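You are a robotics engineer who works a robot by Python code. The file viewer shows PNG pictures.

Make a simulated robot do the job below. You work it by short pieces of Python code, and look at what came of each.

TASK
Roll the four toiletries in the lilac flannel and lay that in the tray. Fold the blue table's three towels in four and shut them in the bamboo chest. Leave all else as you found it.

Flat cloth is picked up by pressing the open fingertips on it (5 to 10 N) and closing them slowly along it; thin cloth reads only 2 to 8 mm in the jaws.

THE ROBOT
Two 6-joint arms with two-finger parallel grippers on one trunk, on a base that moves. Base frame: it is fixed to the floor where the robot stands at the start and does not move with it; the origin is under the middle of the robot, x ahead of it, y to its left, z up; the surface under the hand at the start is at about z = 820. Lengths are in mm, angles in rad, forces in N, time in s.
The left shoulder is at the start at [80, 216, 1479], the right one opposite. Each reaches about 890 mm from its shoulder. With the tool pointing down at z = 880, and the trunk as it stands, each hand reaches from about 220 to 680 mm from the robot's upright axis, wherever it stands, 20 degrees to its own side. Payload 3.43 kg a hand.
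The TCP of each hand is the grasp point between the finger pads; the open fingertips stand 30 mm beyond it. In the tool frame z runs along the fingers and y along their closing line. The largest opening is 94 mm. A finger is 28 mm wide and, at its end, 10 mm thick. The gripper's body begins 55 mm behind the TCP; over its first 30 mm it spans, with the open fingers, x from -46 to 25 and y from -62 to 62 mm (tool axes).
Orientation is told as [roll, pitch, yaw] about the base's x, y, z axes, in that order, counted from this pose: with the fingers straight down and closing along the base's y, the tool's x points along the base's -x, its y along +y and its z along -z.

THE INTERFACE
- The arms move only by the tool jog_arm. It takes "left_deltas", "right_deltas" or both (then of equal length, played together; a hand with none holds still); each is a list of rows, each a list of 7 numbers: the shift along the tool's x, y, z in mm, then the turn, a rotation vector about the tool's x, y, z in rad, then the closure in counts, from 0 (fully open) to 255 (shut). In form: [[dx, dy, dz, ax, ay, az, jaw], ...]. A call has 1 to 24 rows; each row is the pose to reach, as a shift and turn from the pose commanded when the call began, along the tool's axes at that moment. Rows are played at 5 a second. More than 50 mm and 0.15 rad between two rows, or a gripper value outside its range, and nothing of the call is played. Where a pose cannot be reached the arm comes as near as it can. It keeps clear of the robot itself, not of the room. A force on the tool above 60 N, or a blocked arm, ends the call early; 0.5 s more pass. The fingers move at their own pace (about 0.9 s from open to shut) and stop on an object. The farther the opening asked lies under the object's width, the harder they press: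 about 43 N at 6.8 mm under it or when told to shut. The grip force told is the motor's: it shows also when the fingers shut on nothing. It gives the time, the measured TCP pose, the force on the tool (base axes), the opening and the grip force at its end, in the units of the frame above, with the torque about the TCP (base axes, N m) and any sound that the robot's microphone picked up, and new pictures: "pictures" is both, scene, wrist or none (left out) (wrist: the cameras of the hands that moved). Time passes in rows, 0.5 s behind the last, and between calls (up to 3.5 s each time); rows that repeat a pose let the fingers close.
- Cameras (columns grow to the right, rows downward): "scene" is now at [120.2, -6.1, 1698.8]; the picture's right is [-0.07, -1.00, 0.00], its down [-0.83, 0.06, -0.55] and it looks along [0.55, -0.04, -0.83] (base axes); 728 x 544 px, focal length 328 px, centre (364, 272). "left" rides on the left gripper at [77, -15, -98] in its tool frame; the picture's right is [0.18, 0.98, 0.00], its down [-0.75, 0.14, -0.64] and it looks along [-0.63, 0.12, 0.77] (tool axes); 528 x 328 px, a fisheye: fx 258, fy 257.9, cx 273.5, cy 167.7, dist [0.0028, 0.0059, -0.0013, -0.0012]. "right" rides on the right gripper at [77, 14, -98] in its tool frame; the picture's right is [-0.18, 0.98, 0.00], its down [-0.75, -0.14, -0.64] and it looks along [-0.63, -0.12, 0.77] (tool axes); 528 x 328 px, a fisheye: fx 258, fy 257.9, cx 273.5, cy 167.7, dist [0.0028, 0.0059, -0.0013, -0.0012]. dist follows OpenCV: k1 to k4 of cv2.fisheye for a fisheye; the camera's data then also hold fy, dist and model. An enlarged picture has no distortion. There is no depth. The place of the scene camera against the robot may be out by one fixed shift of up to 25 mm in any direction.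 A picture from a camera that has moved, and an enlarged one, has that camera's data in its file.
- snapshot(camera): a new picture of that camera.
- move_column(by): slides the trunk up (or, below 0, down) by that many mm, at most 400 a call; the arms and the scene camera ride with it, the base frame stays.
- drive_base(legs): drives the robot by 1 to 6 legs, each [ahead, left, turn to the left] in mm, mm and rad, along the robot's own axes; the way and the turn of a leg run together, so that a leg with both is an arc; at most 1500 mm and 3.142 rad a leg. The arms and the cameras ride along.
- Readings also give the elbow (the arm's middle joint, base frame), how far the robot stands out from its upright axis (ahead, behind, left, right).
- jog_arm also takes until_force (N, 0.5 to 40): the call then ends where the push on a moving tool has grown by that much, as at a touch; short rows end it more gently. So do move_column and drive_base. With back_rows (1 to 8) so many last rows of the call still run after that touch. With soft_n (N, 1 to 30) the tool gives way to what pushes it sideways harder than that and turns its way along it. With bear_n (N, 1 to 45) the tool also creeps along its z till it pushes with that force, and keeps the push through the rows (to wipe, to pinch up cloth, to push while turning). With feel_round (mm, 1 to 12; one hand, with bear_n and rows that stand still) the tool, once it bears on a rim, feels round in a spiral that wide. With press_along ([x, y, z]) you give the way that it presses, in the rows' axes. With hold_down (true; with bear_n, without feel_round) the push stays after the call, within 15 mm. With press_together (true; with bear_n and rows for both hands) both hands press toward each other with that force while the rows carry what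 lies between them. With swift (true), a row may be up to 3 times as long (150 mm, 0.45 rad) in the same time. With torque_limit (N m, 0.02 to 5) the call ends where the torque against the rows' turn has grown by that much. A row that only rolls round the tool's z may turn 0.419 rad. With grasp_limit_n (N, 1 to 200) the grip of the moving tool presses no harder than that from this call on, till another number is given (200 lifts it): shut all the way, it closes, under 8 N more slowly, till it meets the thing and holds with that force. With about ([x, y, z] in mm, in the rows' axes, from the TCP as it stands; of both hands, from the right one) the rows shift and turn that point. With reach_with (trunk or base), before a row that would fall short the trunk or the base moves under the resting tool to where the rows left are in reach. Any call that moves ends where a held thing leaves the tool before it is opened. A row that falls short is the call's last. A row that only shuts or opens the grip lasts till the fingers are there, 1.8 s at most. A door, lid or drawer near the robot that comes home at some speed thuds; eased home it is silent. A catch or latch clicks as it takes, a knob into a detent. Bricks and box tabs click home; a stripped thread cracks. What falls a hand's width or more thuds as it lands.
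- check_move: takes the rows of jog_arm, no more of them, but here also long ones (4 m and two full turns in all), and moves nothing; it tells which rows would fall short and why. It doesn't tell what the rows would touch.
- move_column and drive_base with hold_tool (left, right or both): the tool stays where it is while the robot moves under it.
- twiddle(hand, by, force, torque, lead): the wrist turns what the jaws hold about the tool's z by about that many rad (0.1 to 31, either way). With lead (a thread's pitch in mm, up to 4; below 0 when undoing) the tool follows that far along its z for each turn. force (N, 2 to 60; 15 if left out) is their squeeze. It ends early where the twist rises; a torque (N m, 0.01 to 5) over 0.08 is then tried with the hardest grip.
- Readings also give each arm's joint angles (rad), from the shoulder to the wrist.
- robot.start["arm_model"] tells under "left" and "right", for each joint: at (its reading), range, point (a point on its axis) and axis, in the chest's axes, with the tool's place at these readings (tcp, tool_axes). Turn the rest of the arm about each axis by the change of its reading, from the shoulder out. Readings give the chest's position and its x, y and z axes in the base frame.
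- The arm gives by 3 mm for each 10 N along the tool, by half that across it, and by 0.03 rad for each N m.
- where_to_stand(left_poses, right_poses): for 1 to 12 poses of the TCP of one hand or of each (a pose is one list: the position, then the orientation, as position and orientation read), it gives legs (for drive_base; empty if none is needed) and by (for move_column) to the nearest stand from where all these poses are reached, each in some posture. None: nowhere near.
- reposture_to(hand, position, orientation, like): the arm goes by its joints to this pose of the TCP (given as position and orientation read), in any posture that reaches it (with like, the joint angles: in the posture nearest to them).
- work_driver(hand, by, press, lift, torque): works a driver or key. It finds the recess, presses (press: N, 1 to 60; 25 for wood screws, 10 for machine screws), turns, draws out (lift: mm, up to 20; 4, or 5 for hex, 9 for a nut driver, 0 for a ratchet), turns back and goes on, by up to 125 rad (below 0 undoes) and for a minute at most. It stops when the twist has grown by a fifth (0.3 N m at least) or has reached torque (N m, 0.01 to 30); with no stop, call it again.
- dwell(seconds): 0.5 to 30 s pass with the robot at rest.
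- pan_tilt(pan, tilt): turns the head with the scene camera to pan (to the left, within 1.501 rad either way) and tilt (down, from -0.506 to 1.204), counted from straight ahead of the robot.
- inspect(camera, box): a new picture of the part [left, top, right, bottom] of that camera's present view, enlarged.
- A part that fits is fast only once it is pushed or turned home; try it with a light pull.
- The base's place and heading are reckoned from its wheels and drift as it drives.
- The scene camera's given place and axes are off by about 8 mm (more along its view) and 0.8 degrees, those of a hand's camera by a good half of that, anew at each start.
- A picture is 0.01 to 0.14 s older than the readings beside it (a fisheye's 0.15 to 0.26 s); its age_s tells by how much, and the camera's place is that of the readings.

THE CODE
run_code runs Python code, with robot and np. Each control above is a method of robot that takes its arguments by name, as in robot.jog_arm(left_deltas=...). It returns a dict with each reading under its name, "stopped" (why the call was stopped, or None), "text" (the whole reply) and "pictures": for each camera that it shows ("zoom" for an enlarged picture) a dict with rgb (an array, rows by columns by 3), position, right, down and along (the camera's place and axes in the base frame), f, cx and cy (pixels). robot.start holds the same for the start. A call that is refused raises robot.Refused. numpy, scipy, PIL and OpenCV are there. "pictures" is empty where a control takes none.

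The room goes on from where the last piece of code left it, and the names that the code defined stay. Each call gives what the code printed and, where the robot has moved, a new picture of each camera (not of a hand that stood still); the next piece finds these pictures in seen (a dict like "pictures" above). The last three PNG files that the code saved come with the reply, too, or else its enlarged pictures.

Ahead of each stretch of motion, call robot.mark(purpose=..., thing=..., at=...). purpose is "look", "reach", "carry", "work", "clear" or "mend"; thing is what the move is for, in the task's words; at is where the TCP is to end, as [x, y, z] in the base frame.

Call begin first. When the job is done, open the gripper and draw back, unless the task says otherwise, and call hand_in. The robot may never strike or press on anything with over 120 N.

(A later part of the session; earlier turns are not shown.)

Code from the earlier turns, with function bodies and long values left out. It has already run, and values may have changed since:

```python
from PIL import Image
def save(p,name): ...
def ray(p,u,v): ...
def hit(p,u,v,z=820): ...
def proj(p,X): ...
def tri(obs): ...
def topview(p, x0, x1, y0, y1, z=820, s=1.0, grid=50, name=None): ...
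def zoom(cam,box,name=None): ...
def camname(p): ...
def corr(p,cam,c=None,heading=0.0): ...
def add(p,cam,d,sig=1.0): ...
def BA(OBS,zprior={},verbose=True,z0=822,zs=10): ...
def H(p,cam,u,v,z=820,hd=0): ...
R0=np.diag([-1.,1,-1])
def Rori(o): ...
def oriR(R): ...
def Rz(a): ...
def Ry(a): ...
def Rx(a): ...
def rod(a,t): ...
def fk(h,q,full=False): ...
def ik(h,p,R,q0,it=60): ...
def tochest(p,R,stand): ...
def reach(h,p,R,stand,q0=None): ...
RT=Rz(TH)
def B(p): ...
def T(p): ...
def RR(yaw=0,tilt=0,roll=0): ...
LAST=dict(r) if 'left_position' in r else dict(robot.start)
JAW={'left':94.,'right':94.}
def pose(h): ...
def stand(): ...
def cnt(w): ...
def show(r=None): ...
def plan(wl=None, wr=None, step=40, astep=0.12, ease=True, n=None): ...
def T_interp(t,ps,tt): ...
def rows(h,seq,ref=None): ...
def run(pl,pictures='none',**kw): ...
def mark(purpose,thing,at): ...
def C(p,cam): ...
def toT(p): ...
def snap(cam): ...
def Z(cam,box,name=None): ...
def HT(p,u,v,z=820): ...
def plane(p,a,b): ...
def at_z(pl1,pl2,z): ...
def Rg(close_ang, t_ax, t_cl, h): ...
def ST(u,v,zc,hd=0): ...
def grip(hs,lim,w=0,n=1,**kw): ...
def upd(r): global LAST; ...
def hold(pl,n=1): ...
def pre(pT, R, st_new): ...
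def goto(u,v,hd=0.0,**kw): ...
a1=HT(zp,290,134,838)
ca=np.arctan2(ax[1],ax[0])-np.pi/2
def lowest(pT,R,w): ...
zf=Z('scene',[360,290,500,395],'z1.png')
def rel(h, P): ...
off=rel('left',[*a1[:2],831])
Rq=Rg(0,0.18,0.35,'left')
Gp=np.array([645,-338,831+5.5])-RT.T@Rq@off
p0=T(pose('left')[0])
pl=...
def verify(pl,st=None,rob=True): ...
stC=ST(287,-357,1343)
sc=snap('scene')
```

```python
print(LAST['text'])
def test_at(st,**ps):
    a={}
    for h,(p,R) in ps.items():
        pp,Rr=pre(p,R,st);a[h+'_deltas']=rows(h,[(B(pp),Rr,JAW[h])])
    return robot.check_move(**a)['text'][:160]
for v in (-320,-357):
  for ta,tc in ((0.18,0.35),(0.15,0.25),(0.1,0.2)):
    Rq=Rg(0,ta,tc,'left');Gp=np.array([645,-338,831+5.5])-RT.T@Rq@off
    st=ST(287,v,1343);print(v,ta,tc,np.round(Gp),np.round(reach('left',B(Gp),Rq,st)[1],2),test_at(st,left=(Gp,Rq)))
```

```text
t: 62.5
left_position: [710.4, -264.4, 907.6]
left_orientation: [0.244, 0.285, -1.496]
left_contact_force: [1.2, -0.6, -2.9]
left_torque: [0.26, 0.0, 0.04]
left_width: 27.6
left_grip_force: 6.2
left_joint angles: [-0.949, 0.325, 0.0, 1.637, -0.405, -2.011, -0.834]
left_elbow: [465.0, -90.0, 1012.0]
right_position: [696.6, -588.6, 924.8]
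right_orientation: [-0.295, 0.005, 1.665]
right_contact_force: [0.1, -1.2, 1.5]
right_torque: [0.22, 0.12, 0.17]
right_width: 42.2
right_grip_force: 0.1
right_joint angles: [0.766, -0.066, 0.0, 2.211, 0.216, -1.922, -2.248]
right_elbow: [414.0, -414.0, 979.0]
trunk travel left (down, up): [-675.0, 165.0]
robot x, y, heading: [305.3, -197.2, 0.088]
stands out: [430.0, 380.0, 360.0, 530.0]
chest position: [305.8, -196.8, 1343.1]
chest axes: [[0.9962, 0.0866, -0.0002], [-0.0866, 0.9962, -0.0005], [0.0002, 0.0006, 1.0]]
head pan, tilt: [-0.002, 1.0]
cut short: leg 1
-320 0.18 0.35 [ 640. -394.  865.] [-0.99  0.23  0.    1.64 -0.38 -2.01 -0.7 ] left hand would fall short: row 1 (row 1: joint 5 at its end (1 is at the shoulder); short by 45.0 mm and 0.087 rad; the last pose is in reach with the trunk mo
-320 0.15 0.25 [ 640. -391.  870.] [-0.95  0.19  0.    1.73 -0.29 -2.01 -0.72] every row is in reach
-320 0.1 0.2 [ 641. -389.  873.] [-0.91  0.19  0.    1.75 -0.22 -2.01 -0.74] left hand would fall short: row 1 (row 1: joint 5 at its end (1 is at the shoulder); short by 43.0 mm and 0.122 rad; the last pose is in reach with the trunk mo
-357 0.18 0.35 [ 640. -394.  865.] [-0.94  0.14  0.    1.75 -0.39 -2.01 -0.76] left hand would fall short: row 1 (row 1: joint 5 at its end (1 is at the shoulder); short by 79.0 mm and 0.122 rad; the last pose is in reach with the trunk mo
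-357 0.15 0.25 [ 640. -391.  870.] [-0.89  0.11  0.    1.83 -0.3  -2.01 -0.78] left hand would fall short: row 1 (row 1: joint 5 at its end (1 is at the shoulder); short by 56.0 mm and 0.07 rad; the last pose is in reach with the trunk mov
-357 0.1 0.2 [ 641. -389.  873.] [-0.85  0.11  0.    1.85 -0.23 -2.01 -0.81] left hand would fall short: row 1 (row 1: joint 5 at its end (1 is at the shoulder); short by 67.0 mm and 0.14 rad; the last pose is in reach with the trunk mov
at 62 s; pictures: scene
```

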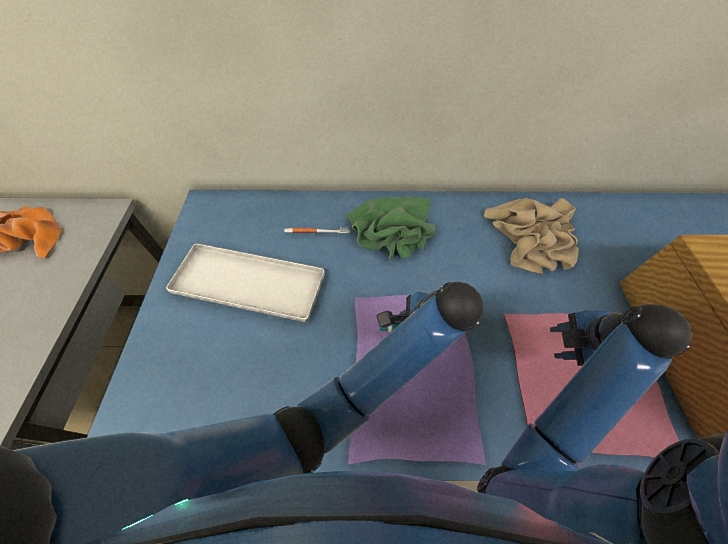

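```python
for zc in (1380,1395,1410):
  st=ST(287,-357,zc)
  for ta,tc in ((0.18,0.35),(0.15,0.28)):
    Rq=Rg(0,ta,tc,'left');Gp=np.array([645,-338,831+5.5])-RT.T@Rq@off
    print(zc,ta,tc,np.round(reach('left',B(Gp),Rq,st)[1],2),test_at(st,left=(Gp,Rq))[:90])
  print('  now',np.round(reach('left',*pose('left'),st)[1],2),np.round(reach('right',*pose('right'),st)[1],2))
  print('  brush',[round(float(ta),2) for ta in np.arange(0,0.6,0.05) if reach('left',B([1013-30*np.sin(ta),-100,852]),Rg(0,ta,0,'left'),st)[0]][:1])
```

```text
1380 0.18 0.35 [-0.93  0.13  0.    1.65 -0.37 -1.94 -0.71] every row is in reach
1380 0.15 0.28 [-0.9   0.11  0.    1.71 -0.31 -1.93 -0.74] every row is in reach
  now [-0.74  0.04  0.    1.9  -0.4  -1.91 -1.02] [ 0.34 -0.32  0.    2.31  0.09 -1.71 -1.89]
  brush [0.2]
1395 0.18 0.35 [-0.93  0.13  0.    1.6  -0.37 -1.9  -0.69] every row is in reach
1395 0.15 0.28 [-0.9   0.1   0.    1.66 -0.3  -1.88 -0.73] every row is in reach
  now [-0.74  0.03  0.    1.86 -0.39 -1.87 -1.  ] [ 0.34 -0.33  0.    2.27  0.09 -1.66 -1.89]
  brush [0.25]
1410 0.18 0.35 [-0.93  0.12  0.    1.56 -0.36 -1.85 -0.68] every row is in reach
1410 0.15 0.28 [-0.9   0.1   0.    1.62 -0.3  -1.84 -0.71] every row is in reach
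  now [-0.74  0.02  0.    1.82 -0.39 -1.82 -0.99] [ 0.34 -0.34  0.    2.23  0.09 -1.61 -1.9 ]
  brush [0.3]
at 62 s; pictures: scene
```

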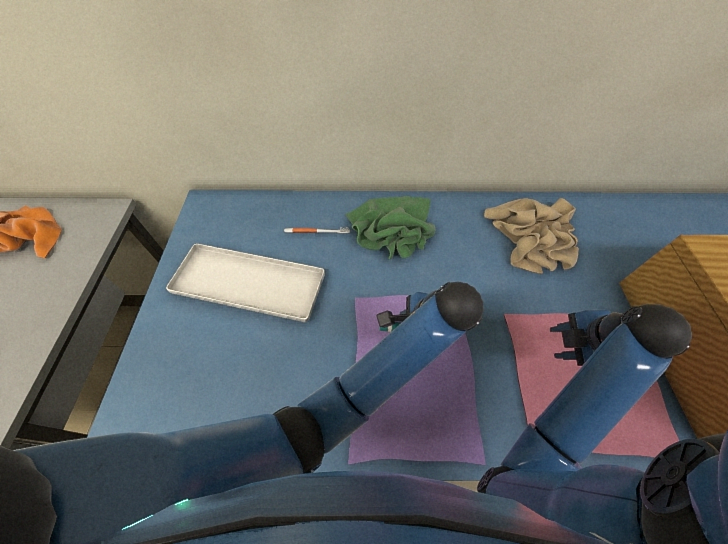

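```python
mark('carry','toothpaste',Gp)
r=upd(robot.move_column(by=35,hold_tool='both'));show()
r=goto(290,-357,hold_tool='both');show()
sl=snap('left');sc=snap('scene')
a=topview(sl,560,830,-500,-200,z=830,s=2.4,grid=20);b=topview(sc,560,830,-500,-200,z=826,s=2.4,grid=20)
Image.fromarray(np.hstack([a,b])).save('z2.png')
```

```text
t 63.7 stopped None | stand T [ 286. -224.] hd -0.003 zc 1378.2
  left T [ 683.5 -328.4  906.6] z [ 0.25  0.27 -0.93] y [ 0.97 -0.08  0.23] F [ 1.   0.8 -4.8] w 27.6 g 5.7
  right T [ 640.4 -650.1  924.1] z [ 0.29 -0.   -0.96] y [-0.96 -0.   -0.29] F [0.3 1.  0.7] w 42.2 g 0.1
t 67.2 stopped None | stand T [ 290. -357.] hd -0.003 zc 1378.2
  left T [ 683.5 -327.6  907.2] z [ 0.25  0.27 -0.93] y [ 0.97 -0.08  0.23] F [ 0.4  0.9 -1.4] w 27.6 g 6.3
  right T [ 639.5 -649.1  924.5] z [ 0.29 -0.   -0.96] y [-0.96 -0.   -0.29] F [0.7 0.7 0.7] w 42.2 g 0.0
at 67 s; pictures: scene, z2.png
```

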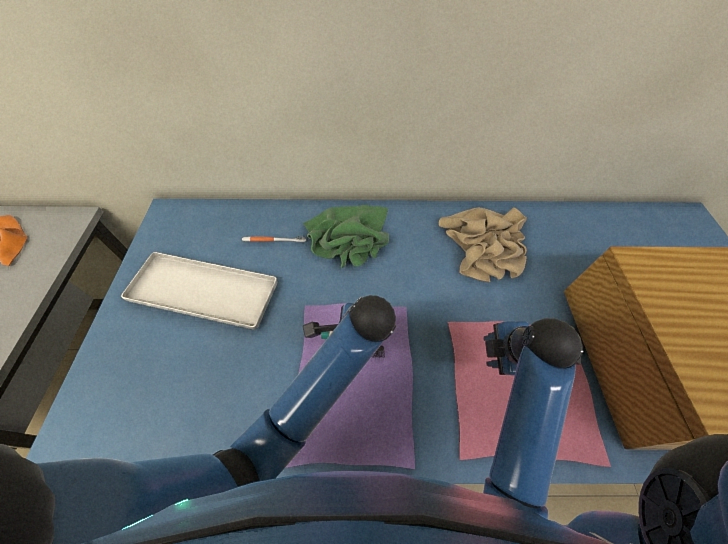

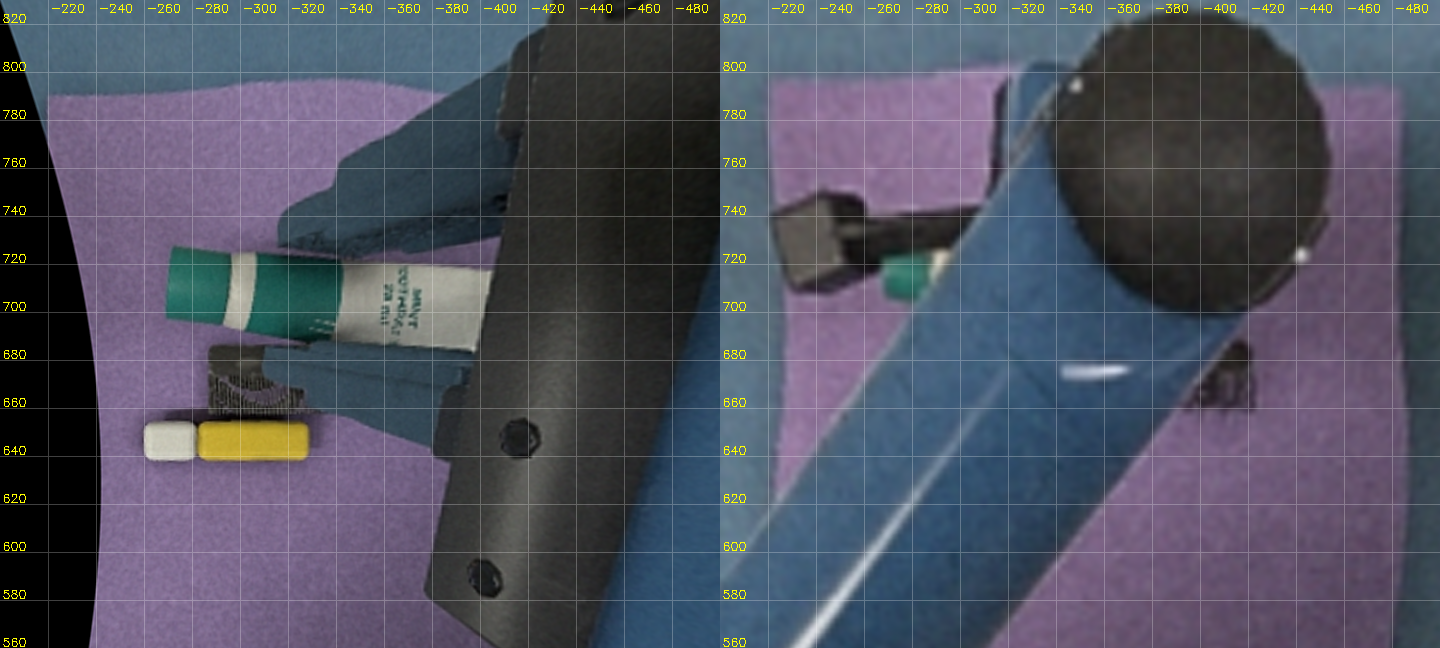

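```python
Rq=Rg(0,0.18,0.34,'left');Gp=np.array([644,-334,831+5.5])-RT.T@Rq@off;print(Gp)
zb_=Z('scene',[230,220,320,260],'z1.png')
pl=hold(plan(wl=[(Gp+[3,3,24],Rq,None,25),(Gp,Rq,None,8)]),1)
if verify(pl):
    r=run(pl);show()
```

```text
[ 638.58949452 -389.78731548  865.08668275]
left 9 rows; margin 0.0 maxjump 0.09 bad [] q [-0.94  0.11  0.    1.68 -0.37 -1.95 -0.71]
t 69.4 stopped None | stand T [ 290. -358.] hd -0.003 zc 1378.2
  left T [ 638.4 -390.   865.1] z [ 0.17  0.33 -0.93] y [ 0.98 -0.    0.18] F [ 0.9 -0.1 -1.6] w 27.6 g 5.9
  right T [ 639.3 -649.7  924.4] z [ 0.29 -0.   -0.96] y [-0.96 -0.   -0.29] F [0.7 0.7 0.7] w 42.2 g 0.0
at 69 s; pictures: scene, left, z1.png
```

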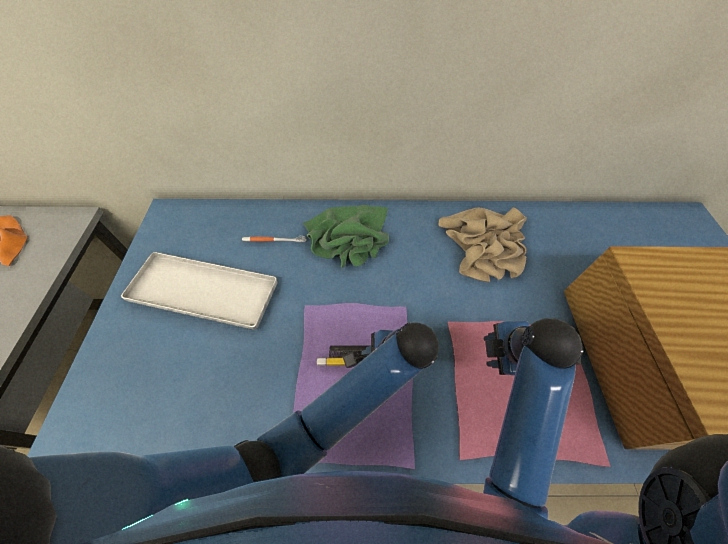

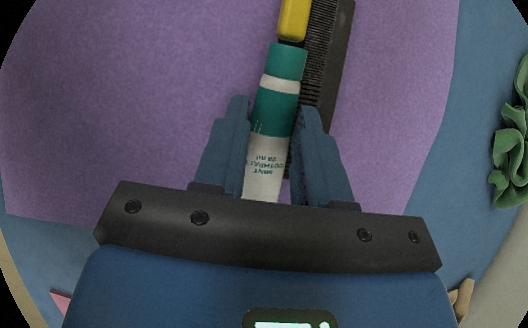

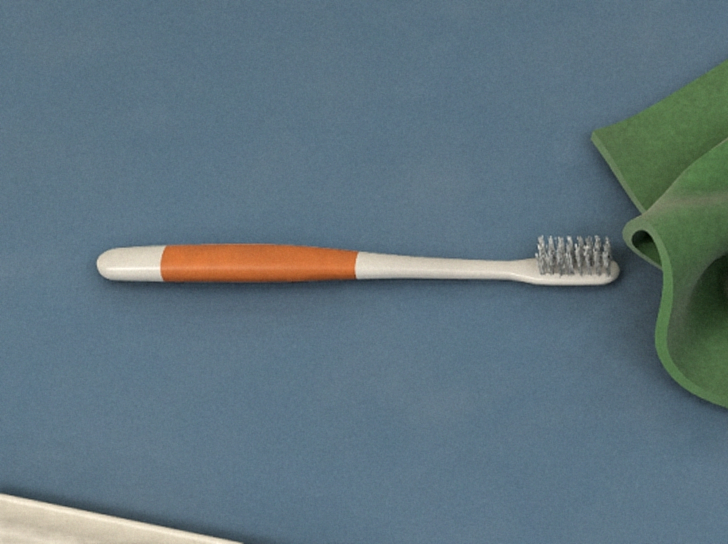

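```python
b1=HT(zb_,97,264,827);b2=HT(zb_,620,272,825);print(b1,b2)
Rtb=Rg(0,0.22,0,'left');zt=T(Rtb[:,2])
Gt=np.array([b1[0],b1[1]-78,823])-zt*30;print(Gt,np.round(reach('left',B(Gt),Rtb,stand())[1],2))
mark('clear','toothpaste',Gp+[-5,-8,35])
r=upd(robot.jog_arm(left_deltas=[[0,0,0,0,0,0,cnt(39)]]));JAW['left']=39
pl=hold(plan(wl=[(Gp+[0,0,38],Rg(0,0.22,0.28,'left'),None,15),([850,-190,925],Rg(0,0.25,0.1,'left'),None),(Gt-zt*40,Rtb,48,30)]),1)
if verify(pl):
    mark('reach','toothbrush',Gt)
    r=run(pl);show()
    zp=Z('left',[170,0,390,220],'z1.png')
    zf=Z('scene',[285,290,425,395],'z2.png')
```

```text
[1012.3  -16.1  827. ] [1011.4 -205.8  825. ]
[1005.75311131  -94.1         852.27692348] [ 0.08  0.82  0.    0.52  0.02 -1.13 -1.66]
left 20 rows; margin 0.01 maxjump 0.17 bad [] q [ 0.08  0.72  0.    0.85  0.02 -1.35 -1.65]
t 74.3 stopped None | stand T [ 290. -358.] hd -0.003 zc 1378.2
  left T [996.6 -93.6 889.5] z [ 0.22 -0.   -0.98] y [ 0.98 -0.    0.22] F [-3.2 -0.  -0.6] w 47.7 g 0.1
  right T [ 639.2 -649.6  924.5] z [ 0.29 -0.   -0.96] y [-0.96 -0.   -0.29] F [0.6 0.8 0.7] w 42.2 g 0.0
at 74 s; pictures: scene, left, z1.png, z2.png
```

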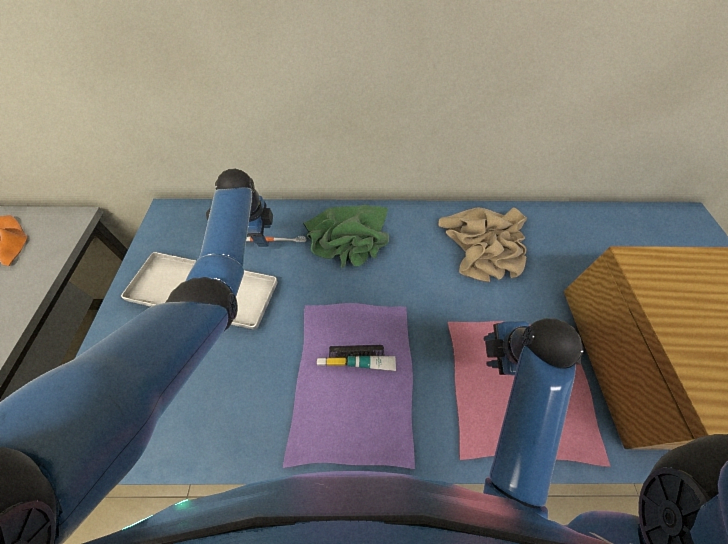

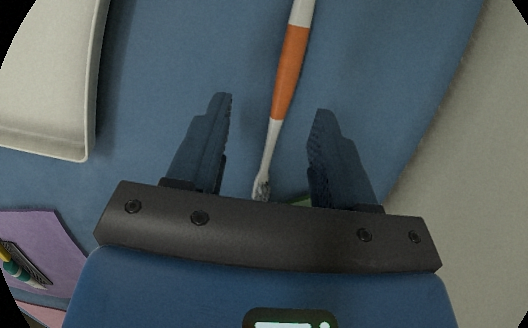

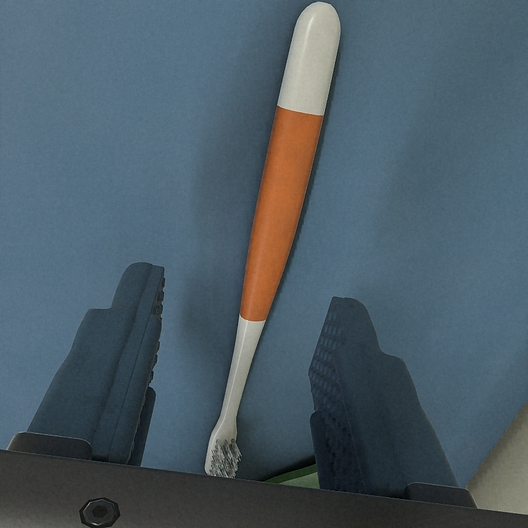

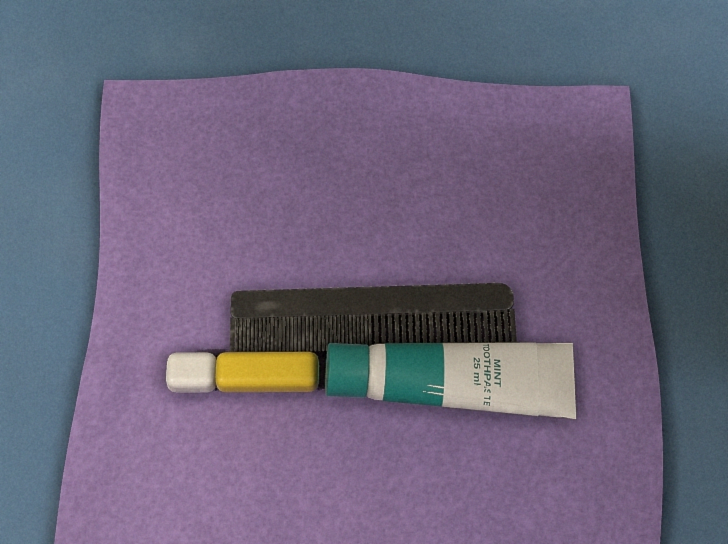

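```python
c1=HT(zp,320,3,827);c2=HT(zp,270,235,828);c3=HT(zp,251,321,828);print(c1,c2,c3,HT(zp,262,180,826),HT(zp,310,190,826))
Gt=np.array([c2[0],c1[1]-74,821])-zt*30;print(Gt,lowest(Gt,Rtb,36))
r=run(plan(wl=[(Gt-zt*18,Rtb,38,10),(Gt,Rtb,38,4)],ease=False),until_force=5);show()
r=upd(robot.jog_arm(left_deltas=[[0,0,-0.5,0,0,0,cnt(26)],[0,0,1.2,0,0,0,cnt(20)],[0,0,1.2,0,0,0,255]],grasp_limit_n=12));JAW['left']=0;show()
```

```text
[1015.3  -15.1  827. ] [1015.4  -75.3  828. ] [1015.5 -108.2  828. ] [1009.6  -59.2  826. ] [1026.   -60.2  826. ]
[1008.85311131  -89.1         850.27692348] 814.8895705537357
t 76.9 stopped stopped in row 7 (left hand): the force on the tool changed by as much as was asked; the commanded pose now lies on the row's line, as far along as the tool got | stand T [ 290. -358.] hd -0.003 zc 1378.1
  left T [1008.4  -89.2  856. ] z [ 0.21 -0.   -0.98] y [0.98 0.01 0.21] F [-2.   2.   0.2] w 38.8 g 0.1
  right T [ 638.8 -649.6  924.6] z [ 0.29 -0.   -0.96] y [-0.96 -0.   -0.29] F [ 0.6 -0.2  0.4] w 42.2 g 0.2
  >> stopped in row 7 (left hand): the force on the tool changed by as much as was asked; the commanded pose now lies on the row's line, as far along as the tool got
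t 79.2 stopped None | stand T [ 290. -358.] hd -0.003 zc 1378.2
  left T [1008.2  -89.5  853.5] z [ 0.22 -0.   -0.98] y [0.98 0.01 0.22] F [-1.   1.7  0.9] w 14.6 g 9.4
  right T [ 639.3 -649.5  924.5] z [ 0.29 -0.   -0.96] y [-0.96 -0.   -0.29] F [ 0.8 -0.1  0.3] w 42.2 g 0.0
at 79 s; pictures: scene, left
```

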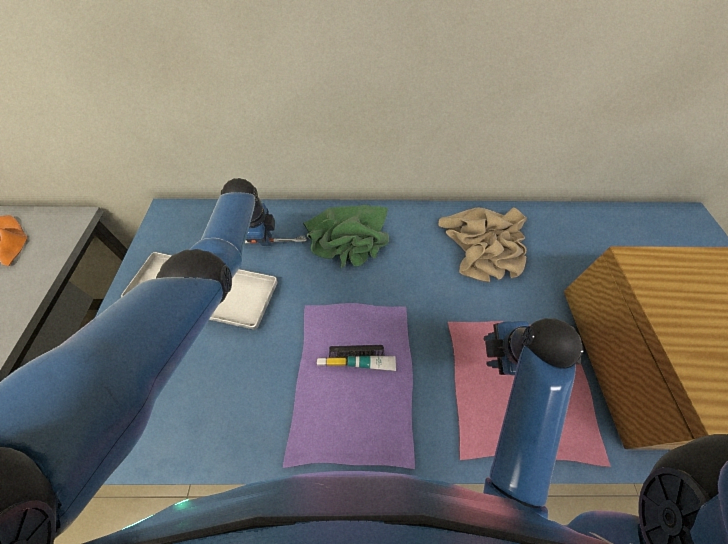

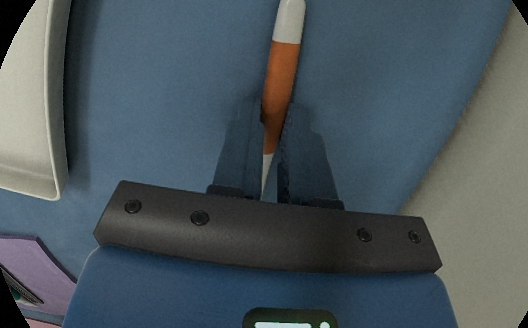

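```python
p0=T(pose('left')[0]);offb=rel('left',[1015,-89.5,826])
Rq=Rg(0,0.1,0,'left');Gp=np.array([680,-334,826+8.5])-RT.T@Rq@offb;print(Gp)
pl=hold(plan(wl=[(p0+[-15,6,40],None,None,16),([850,-170,905],Rg(0,0.2,0,'left'),None),(Gp+[4,4,30],Rg(0,0.13,0,'left'),None,32),(Gp,Rq,None,9)]),1)
if verify(pl):
    mark('carry','toothbrush',Gp)
    r=run(pl);show()
```

```text
[ 676.57997452 -334.00252035  862.61162973]
left 20 rows; margin 0.17 maxjump 0.22 bad [] q [-0.59 -0.02  0.    1.87 -0.06 -1.76 -0.99]
t 83.4 stopped None | stand T [ 290. -358.] hd -0.003 zc 1378.2
  left T [ 676.4 -332.4  861.9] z [ 0.1  0.  -1. ] y [ 1.  -0.   0.1] F [ 0.   0.3 -2.6] w 14.3 g 9.4
  right T [ 639.3 -649.6  924.5] z [ 0.29 -0.   -0.96] y [-0.96 -0.   -0.29] F [0.7 0.1 0.6] w 42.2 g 0.1
at 83 s; pictures: scene, left
```

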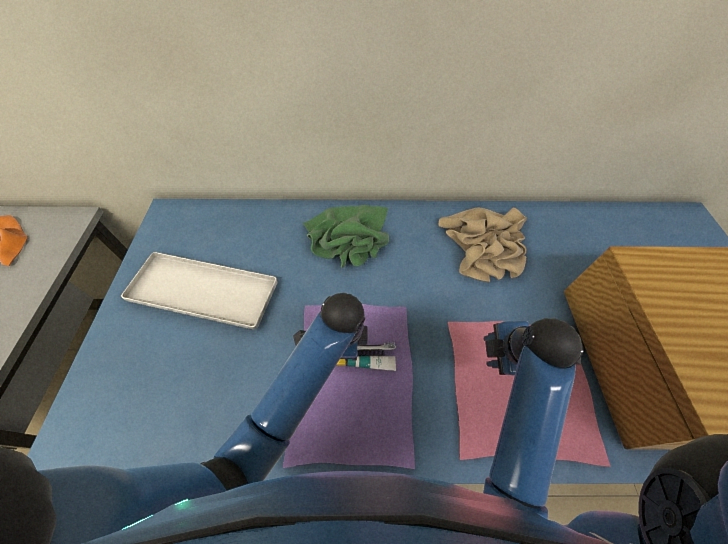

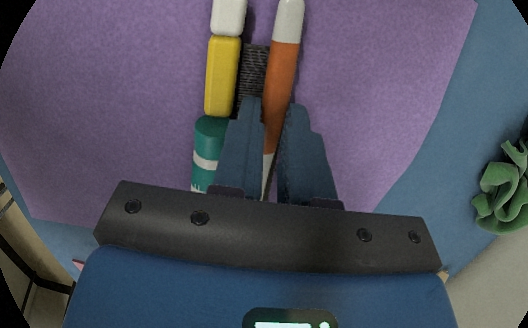

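```python
VC=-355
def Rr(h,tilt,lean=0):
    s=1 if h=='left' else -1
    return RT@Ry(tilt)@Rx(-s*lean)@Rz(-s*np.pi/2)@R0
def both(tip_u,tip_z,dv,tilt,lean,back=30,vc=None):
    o={};vc=VC if vc is None else vc
    for h,s in (('left',1),('right',-1)):
        R=Rr(h,tilt,lean);o[h]=(np.array([tip_u,vc+s*dv,tip_z])-back*T(R[:,2]),R)
    return o
for u0,zc in ((290,1378),(160,1378),(130,1378),(130,1420)):
    st=ST(u0,-357,zc);print('stand',u0,zc)
    for nm,a in (('edge',both(768,823,85,0,0)),('top',both(690,880,85,-0.2,0)),('fold',both(618,832,85,-0.5,0)),('s0',both(650,826,68,0.3,0.2)),('s0up',both(650,880,68,0.2,0.2)),('s1',both(660,850,68,-1.2,0.2))):
        print('  ',nm,[ (bool(k[0]),round(k[2],2)) for k in (reach(h,B(a[h][0]),a[h][1],st,np.array(LAST[h+'_joint angles'])) for h in a)],test_at(st,**a)[:130])
```

```text
stand 290 1378
   edge [(True, np.float64(0.23)), (True, np.float64(0.23))] every row is in reach
   top [(True, np.float64(0.2)), (True, np.float64(0.2))] every row is in reach
   fold [(True, np.float64(0.41)), (True, np.float64(0.41))] every row is in reach
   s0 [(True, np.float64(0.01)), (True, np.float64(0.01))] every row is in reach
   s0up [(False, np.float64(0.0)), (False, np.float64(0.0))] left hand would fall short: row 1 (row 1: joint 5 at its end (1 is at the shoulder); short by 16.0 mm and 0.07 rad; the last pose 
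   s1 [(True, np.float64(0.56)), (True, np.float64(0.57))] every row is in reach
stand 160 1378
   edge [(True, np.float64(0.43)), (True, np.float64(0.43))] every row is in reach
   top [(True, np.float64(0.26)), (True, np.float64(0.26))] every row is in reach
   fold [(True, np.float64(0.64)), (True, np.float64(0.64))] every row is in reach
   s0 [(True, np.float64(0.11)), (True, np.float64(0.11))] every row is in reach
   s0up [(True, np.float64(0.0)), (True, np.float64(0.0))] every row is in reach
   s1 [(True, np.float64(0.83)), (True, np.float64(0.84))] every row is in reach
stand 130 1378
   edge [(True, np.float64(0.52)), (True, np.float64(0.53))] every row is in reach
   top [(True, np.float64(0.3)), (True, np.float64(0.3))] every row is in reach
   fold [(True, np.float64(0.7)), (True, np.float64(0.7))] every row is in reach
   s0 [(True, np.float64(0.16)), (True, np.float64(0.16))] every row is in reach
   s0up [(True, np.float64(0.04)), (True, np.float64(0.04))] every row is in reach
   s1 [(True, np.float64(0.9)), (True, np.float64(0.9))] every row is in reach
stand 130 1420
   edge [(True, np.float64(0.46)), (True, np.float64(0.44))] every row is in reach
   top [(True, np.float64(0.42)), (True, np.float64(0.42))] every row is in reach
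   fold [(True, np.float64(0.83)), (True, np.float64(0.83))] every row is in reach
   s0 [(True, np.float64(0.3)), (True, np.float64(0.31))] every row is in reach
   s0up [(True, np.float64(0.16)), (True, np.float64(0.16))] every row is in reach
   s1 [(True, np.float64(0.94)), (True, np.float64(0.95))] every row is in reach
at 84 s; pictures: scene
```

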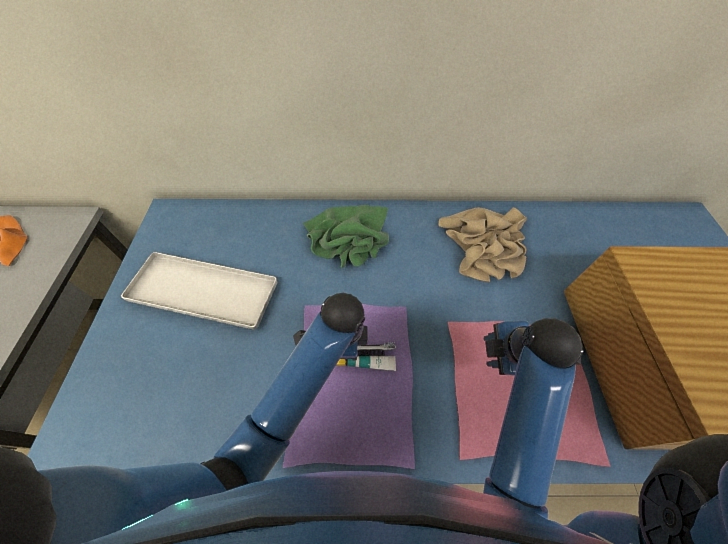

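```python
mark('clear','toothbrush',[676,-332,922])
r=upd(robot.jog_arm(left_deltas=[[0,0,0,0,0,0,cnt(24)]]));JAW['left']=24
r=upd(robot.move_column(by=60));show()
a=both(766,823,85,0,0)
pl=hold(plan(wl=[(a['left'][0]+[-30,-15,55],a['left'][1],30),(a['left'][0]+[0,0,25],a['left'][1],32,15)],wr=[(a['right'][0]+[-20,-25,60],a['right'][1],34),(a['right'][0]+[0,0,25],a['right'][1],32,15)]),1)
if verify(pl):
    mark('reach','lilac flannel',a['right'][0])
    r=run(pl);show()
    sl=snap('left');sr=snap('right')
    Image.fromarray(np.hstack([topview(p,600,840,-500,-200,z=823,s=2.4,grid=20) for p in (sl,sr)])).save('z2.png')
```

```text
t 85.4 stopped None | stand T [ 290. -358.] hd -0.003 zc 1438.4
  left T [ 675.7 -332.5  922.1] z [ 0.1  0.  -1. ] y [ 1.  -0.   0.1] F [-0.7  2.3  0.5] w 24.5 g 0.1
  right T [ 639.3 -649.8  984.2] z [ 0.29 -0.   -0.96] y [-0.96 -0.   -0.29] F [-1.3  1.3  1.8] w 42.2 g 0.1
left 12 rows; margin 0.22 maxjump 0.05 bad [] q [-0.31  0.17  0.    1.51  0.   -1.67 -1.25]
right 12 rows; margin 0.21 maxjump 0.18 bad [] q [-0.32  0.17  0.    1.5   0.   -1.67 -1.25]
t 88.0 stopped None | stand T [ 290. -358.] hd -0.003 zc 1438.4
  left T [ 766.6 -269.9  877.7] z [ 0. -0. -1.] y [ 1. -0.  0.] F [-0.8  1.  -1.4] w 30.4 g 0.0
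  right T [ 766.2 -439.3  878.2] z [-0. -0. -1.] y [-1.  0.  0.] F [ 0.9 -0.2  0.8] w 33.2 g 0.0
at 88 s; pictures: scene, right, left, z2.png
```

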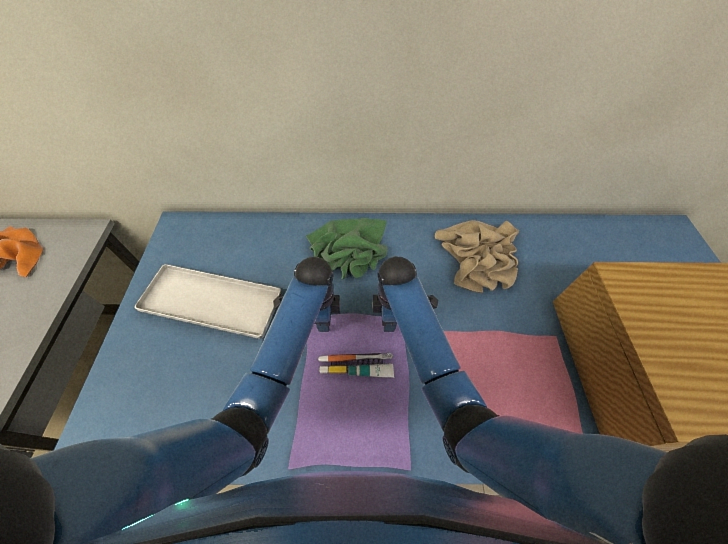

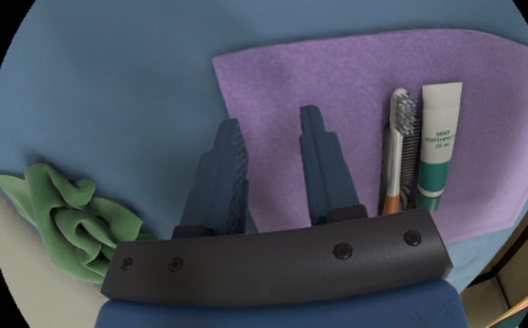

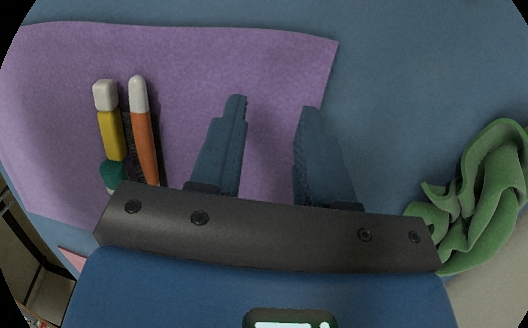

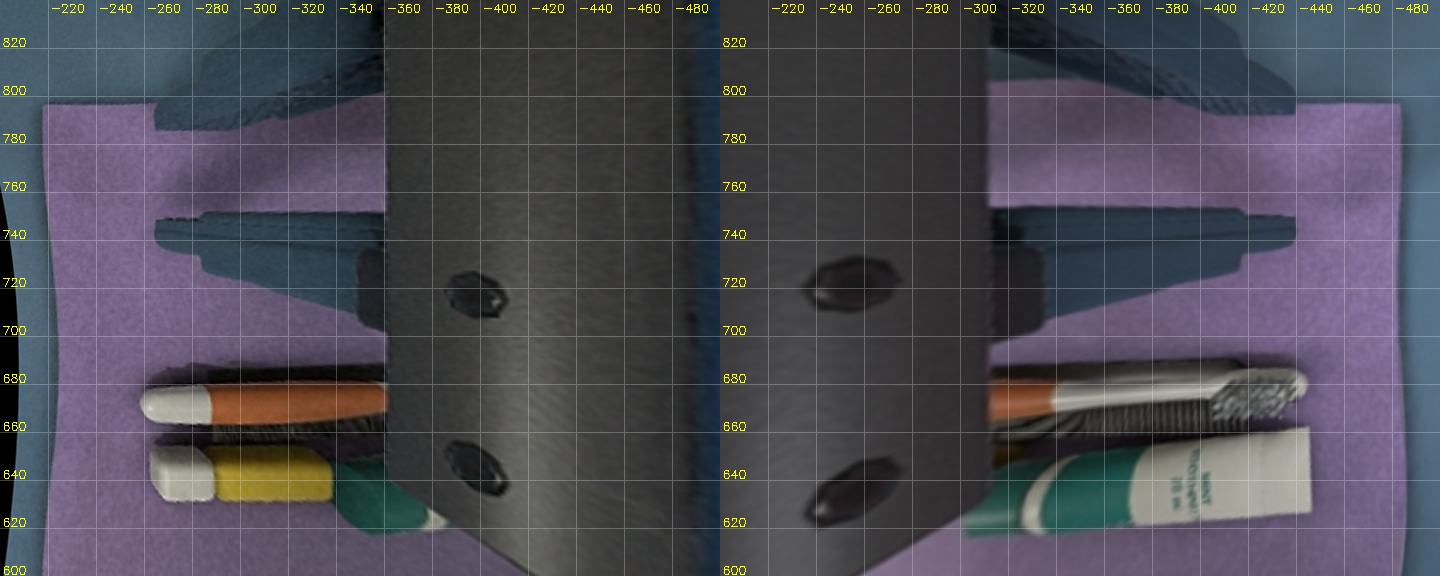

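```python
def pinch(hs,shift={},bear=6,n=6,lim=30,pre_rows=3,post=2):
    pl={}
    for h in hs:
        p,R=pose(h);w=JAW[h];d=B(shift.get(h,[0,0,0]))
        pl[h]=[(p,R,w)]*pre_rows+[(p+d*(i/n),R,w*(1-i/n)) for i in range(1,n+1)]+[(p+d,R,0)]*post
    return run(pl,bear_n=bear,grasp_limit_n=lim)
r=run(plan(wl=[([769,-268,855],None,None)],wr=[([768.5,-436,855],None,None)],step=10));show()
r=pinch(['left','right'],{'left':[-14,0,0],'right':[-14,0,0]});show();print(r['text'][-600:])
```

```text
t 89.8 stopped None | stand T [ 290. -358.] hd -0.003 zc 1438.4
  left T [ 768.4 -268.4  855.6] z [ 0. -0. -1.] y [ 1. -0.  0.] F [-1.2  0.5  1. ] w 30.4 g 0.2
  right T [ 768.5 -436.   855.3] z [ 0. -0. -1.] y [-1.  0. -0.] F [-0.6  1.   2.2] w 29.4 g 0.1
t 92.8 stopped None | stand T [ 290. -358.] hd -0.003 zc 1438.4
  left T [ 756.  -269.1  853.7] z [ 0.01 -0.   -1.  ] y [ 1.   -0.    0.01] F [-0.8  0.1  7.4] w 3.7 g 37.2
  right T [ 754.6 -436.   854.2] z [ 0.  0. -1.] y [-1. -0. -0.] F [1.5 0.6 4.7] w 4.3 g 27.7
ight_torque: [-0.11, 0.08, 0.19]
right_width: 4.3
right_grip_force: 27.7
right_joint angles: [-0.342, 0.148, 0.0, 1.454, 0.002, -1.602, -1.234]
right_elbow: [502.0, -498.0, 1086.0]
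left joints allow a turn about the tool's z of: [1.745, -4.189]
right joints allow a turn about the tool's z of: [4.189, -1.745]
trunk travel left (down, up): [-770.0, 70.0]
robot x, y, heading: [320.8, -329.8, 0.088]
stands out: [510.0, 380.0, 330.0, 320.0]
chest position: [320.1, -328.3, 1438.4]
chest axes: [[0.9962, 0.0871, 0.0008], [-0.0871, 0.9962, 0.0001], [-0.0008, -0.0002, 1.0]]
head pan, tilt: [-0.002, 1.0]
at 93 s; pictures: scene, right, left
```

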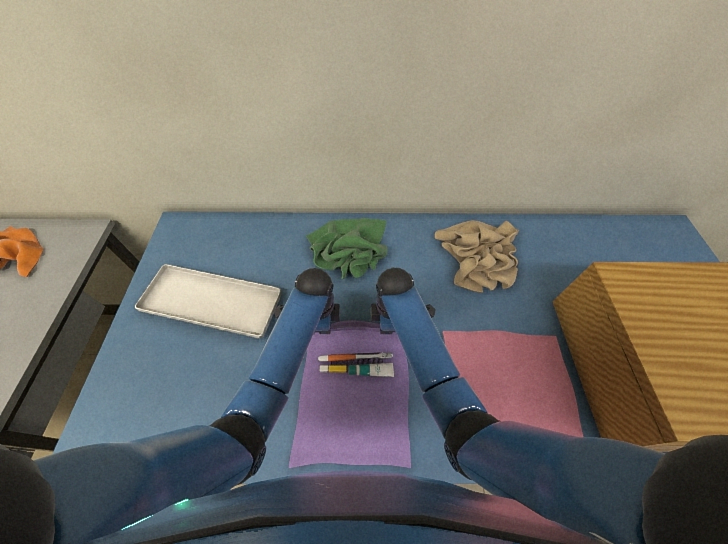

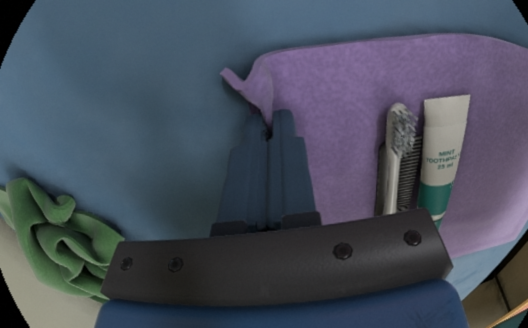

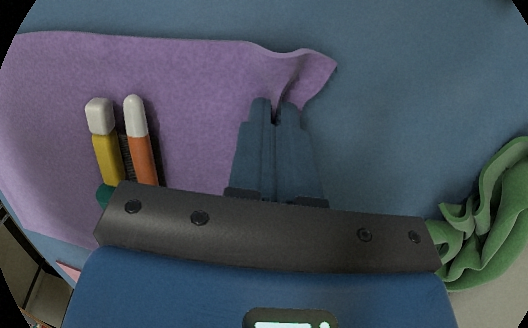

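```python
VC=-352
def bp(lst,step=20,astep=0.12,vc=None,back=30):
    wl=[];wr=[]
    for it in lst:
        u,z,dv,tilt,lean,jaw=it[:6];a=both(u,z,dv,tilt,lean,back=back,vc=vc);st=it[6] if len(it)>6 else step
        wl.append((*a['left'],jaw,st));wr.append((*a['right'],jaw,st))
    return plan(wl=wl,wr=wr,astep=astep)
pl=hold(bp([(744,850,84,-0.05,0,None),(714,876,84,-0.15,0,None),(672,879,84,-0.3,0,None),(637,866,84,-0.42,0,None),(619,840,84,-0.5,0,None)],step=14),1)
if verify(pl):
    mark('work','lilac flannel',both(619,840,84,-0.5,0)['right'][0])
    r=run(pl);show()
    zf=Z('scene',[280,310,430,420],'z1.png')
```

```text
left 16 rows; margin 0.34 maxjump 0.08 bad [] q [-0.75 -0.46  0.    1.99 -0.36 -1.17 -0.74]
right 16 rows; margin 0.34 maxjump 0.08 bad [] q [-0.78 -0.44  0.    1.98 -0.37 -1.19 -0.72]
t 96.2 stopped None | stand T [ 290. -358.] hd -0.003 zc 1438.5
  left T [ 603.  -267.9  863.9] z [ 0.47  0.   -0.88] y [ 0.88 -0.    0.47] F [-0.3  1.1 -0.1] w 3.7 g 25.7
  right T [ 604.2 -436.1  864.5] z [ 0.48  0.   -0.88] y [-0.88 -0.   -0.48] F [1.3 3.  1.3] w 4.3 g 26.7
at 96 s; pictures: scene, right, left, z1.png
```

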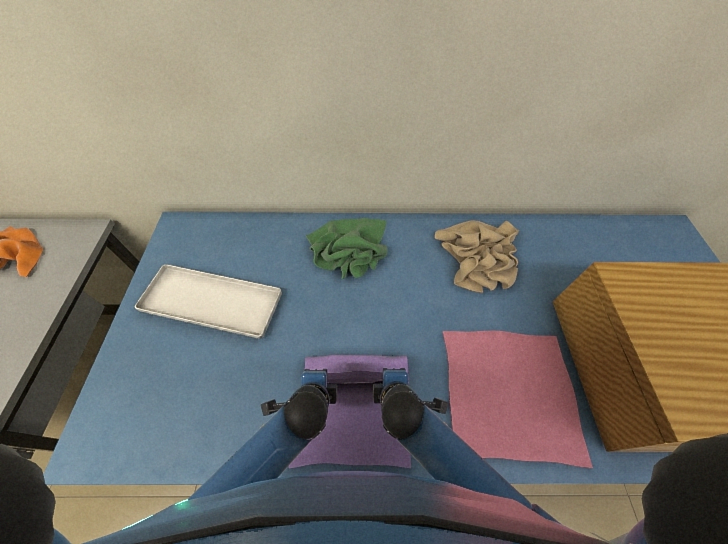

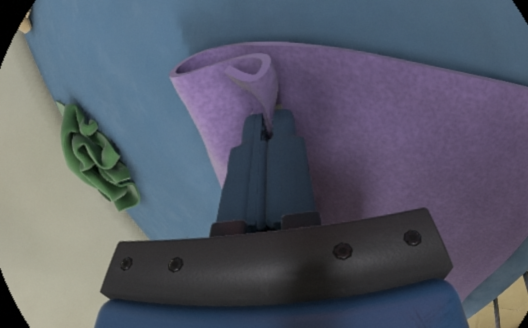

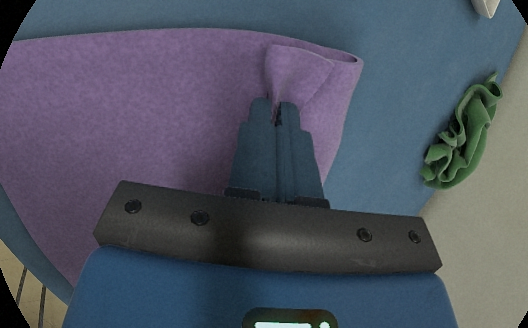

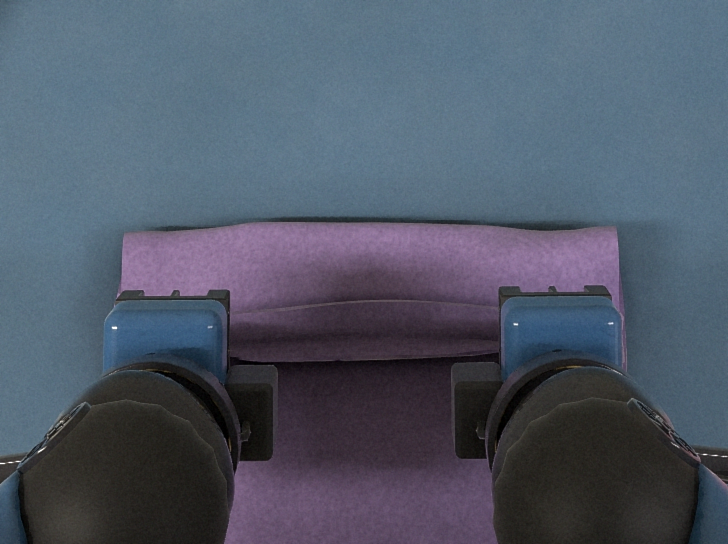

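```python
print(HT(zf,364,222,835),HT(zf,124,233,830),HT(zf,617,228,830),HT(zf,364,360,838),HT(zf,364,301,850))
r=run(bp([(612,831,84,-0.5,0,None)],step=6));show()
mark('clear','lilac flannel',both(645,880,70,0,0.2)['right'][0])
pl=hold(bp([(612,831,84,-0.5,0,18),(612,831,84,-0.5,0,18),(598,856,84,-0.5,0,20,12),(625,882,74,-0.2,0.14,60),(645,876,70,0.0,0.2,88)],step=20),1)
if verify(pl):
    r=run(pl);show()
    zf=Z('scene',[280,310,430,420],'z1.png')
    sl=snap('left');sr=snap('right')
    Image.fromarray(np.hstack([topview(p,560,740,-500,-200,z=832,s=2.4,grid=20) for p in (sl,sr)])).save('z2.png')
```

```text
[ 681.8 -352.5  835. ] [ 677.5 -226.9  830. ] [ 680.5 -485.6  830. ] [ 610.5 -353.5  838. ] [ 636.3 -353.3  850. ]
t 97.2 stopped None | stand T [ 290. -358.] hd -0.003 zc 1438.5
  left T [ 598.6 -268.   857.6] z [ 0.48 -0.   -0.88] y [ 0.88 -0.    0.48] F [0.3 2.1 2.7] w 3.7 g 26.4
  right T [ 597.5 -436.2  857.5] z [ 0.48  0.   -0.88] y [-0.88 -0.   -0.48] F [-0.4  3.3  3.6] w 4.3 g 27.3
left 11 rows; margin 0.29 maxjump 0.18 bad [] q [-0.33 -0.18  0.    1.96  0.19 -1.71 -1.2 ]
right 11 rows; margin 0.3 maxjump 0.17 bad [] q [-0.36 -0.17  0.    1.95  0.19 -1.71 -1.18]
t 99.7 stopped None | stand T [ 290. -358.] hd -0.003 zc 1438.4
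  left T [ 643.9 -275.9  905. ] z [ 0.   -0.2  -0.98] y [1. 0. 0.] F [-1.4  0.7 -0.2] w 87.4 g 0.0
  right T [ 644.4 -428.4  905.8] z [ 0.    0.2  -0.98] y [-1.    0.01 -0.  ] F [1.3 0.3 0. ] w 88.0 g 0.0
at 100 s; pictures: scene, right, left, z1.png, z2.png
```

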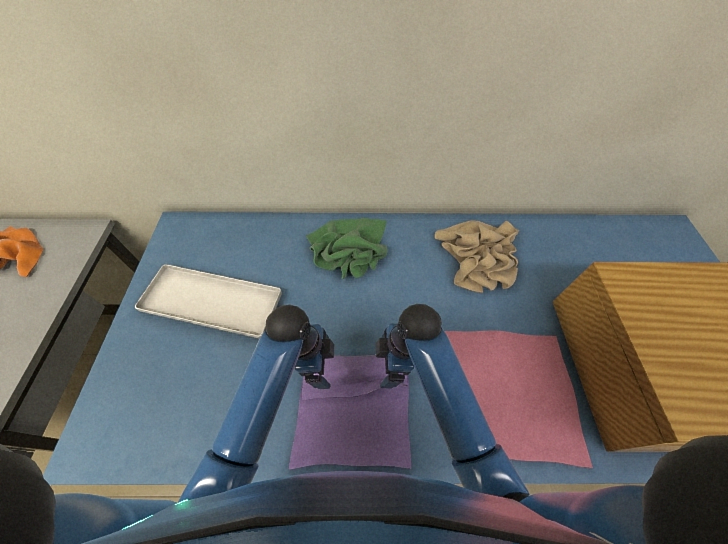

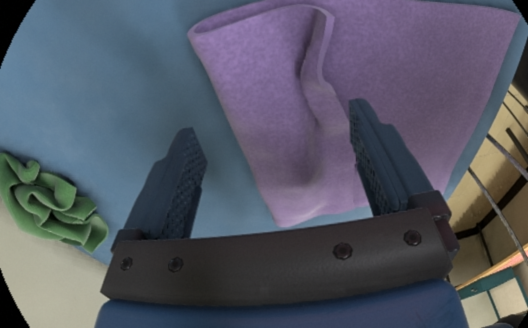

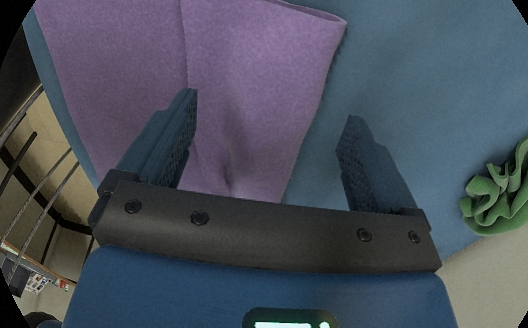

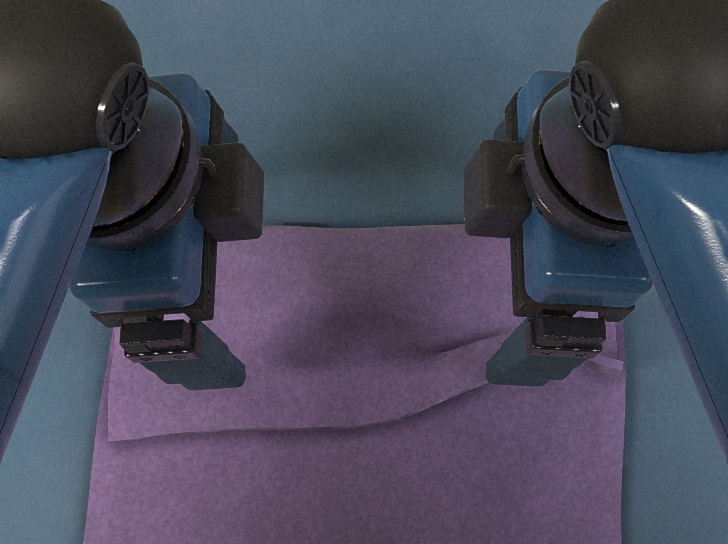

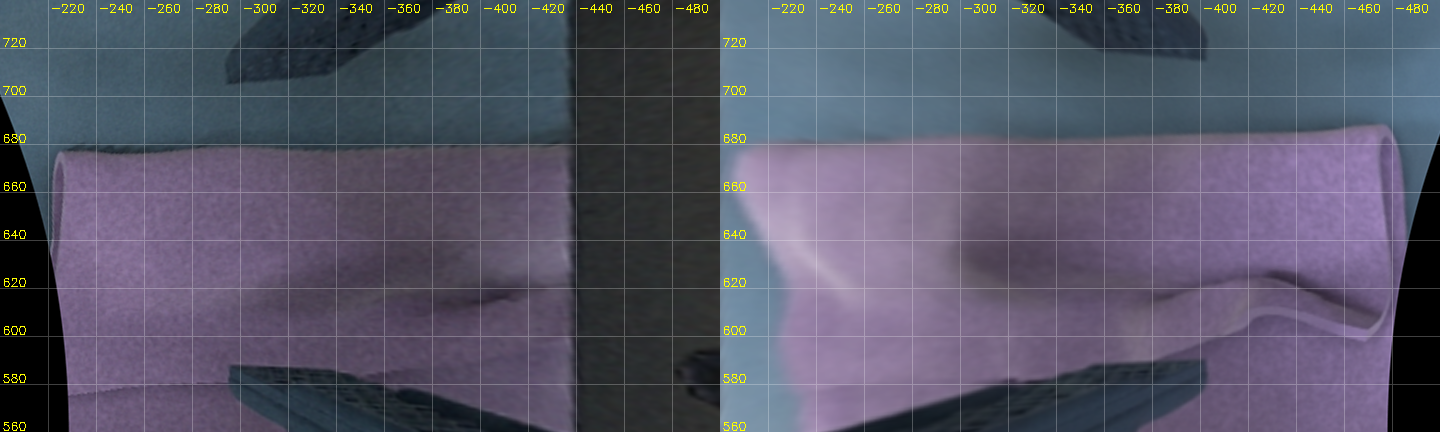

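```python
mark('reach','lilac flannel',both(648,829,58,0,0.2)['right'][0])
pl=bp([(648,852,58,0,0.2,84,15),(648,829.5,58,0,0.2,84,8)])
if verify(pl):
    r=run(pl,until_force=8);show()
    def squeeze(hs,w_to,lim,n=4):
        pl={h:[(*pose(h),JAW[h]+(w_to-JAW[h])*i/n) for i in range(1,n+1)]+[(*pose(h),0)] for h in hs}
        return run(pl,grasp_limit_n=lim)
    r=squeeze(['left','right'],44,9);show()
```

```text
left 6 rows; margin 0.32 maxjump 0.05 bad [] q [-0.36 -0.16  0.    1.8   0.19 -1.57 -1.2 ]
right 6 rows; margin 0.32 maxjump 0.05 bad [] q [-0.39 -0.15  0.    1.79  0.18 -1.56 -1.17]
t 102.2 stopped None | stand T [ 290. -358.] hd -0.003 zc 1438.5
  left T [ 648.5 -287.7  859. ] z [ 0.   -0.2  -0.98] y [1. 0. 0.] F [-2.  -0.1  1.6] w 84.6 g 0.2
  right T [ 648.5 -416.1  858.4] z [ 0.    0.2  -0.98] y [-1. -0. -0.] F [1.5 2.  2.6] w 84.9 g 0.5
t 107.8 stopped None | stand T [ 290. -358.] hd -0.003 zc 1438.4
  left T [ 648.6 -287.6  860.1] z [ 0.   -0.2  -0.98] y [ 1. -0.  0.] F [-1.9 -0.8  2. ] w 34.4 g 4.5
  right T [ 648.8 -415.4  860.2] z [-0.    0.2  -0.98] y [-1. -0.  0.] F [0.  1.5 6.9] w 37.8 g 5.8
at 108 s; pictures: scene, right, left
```

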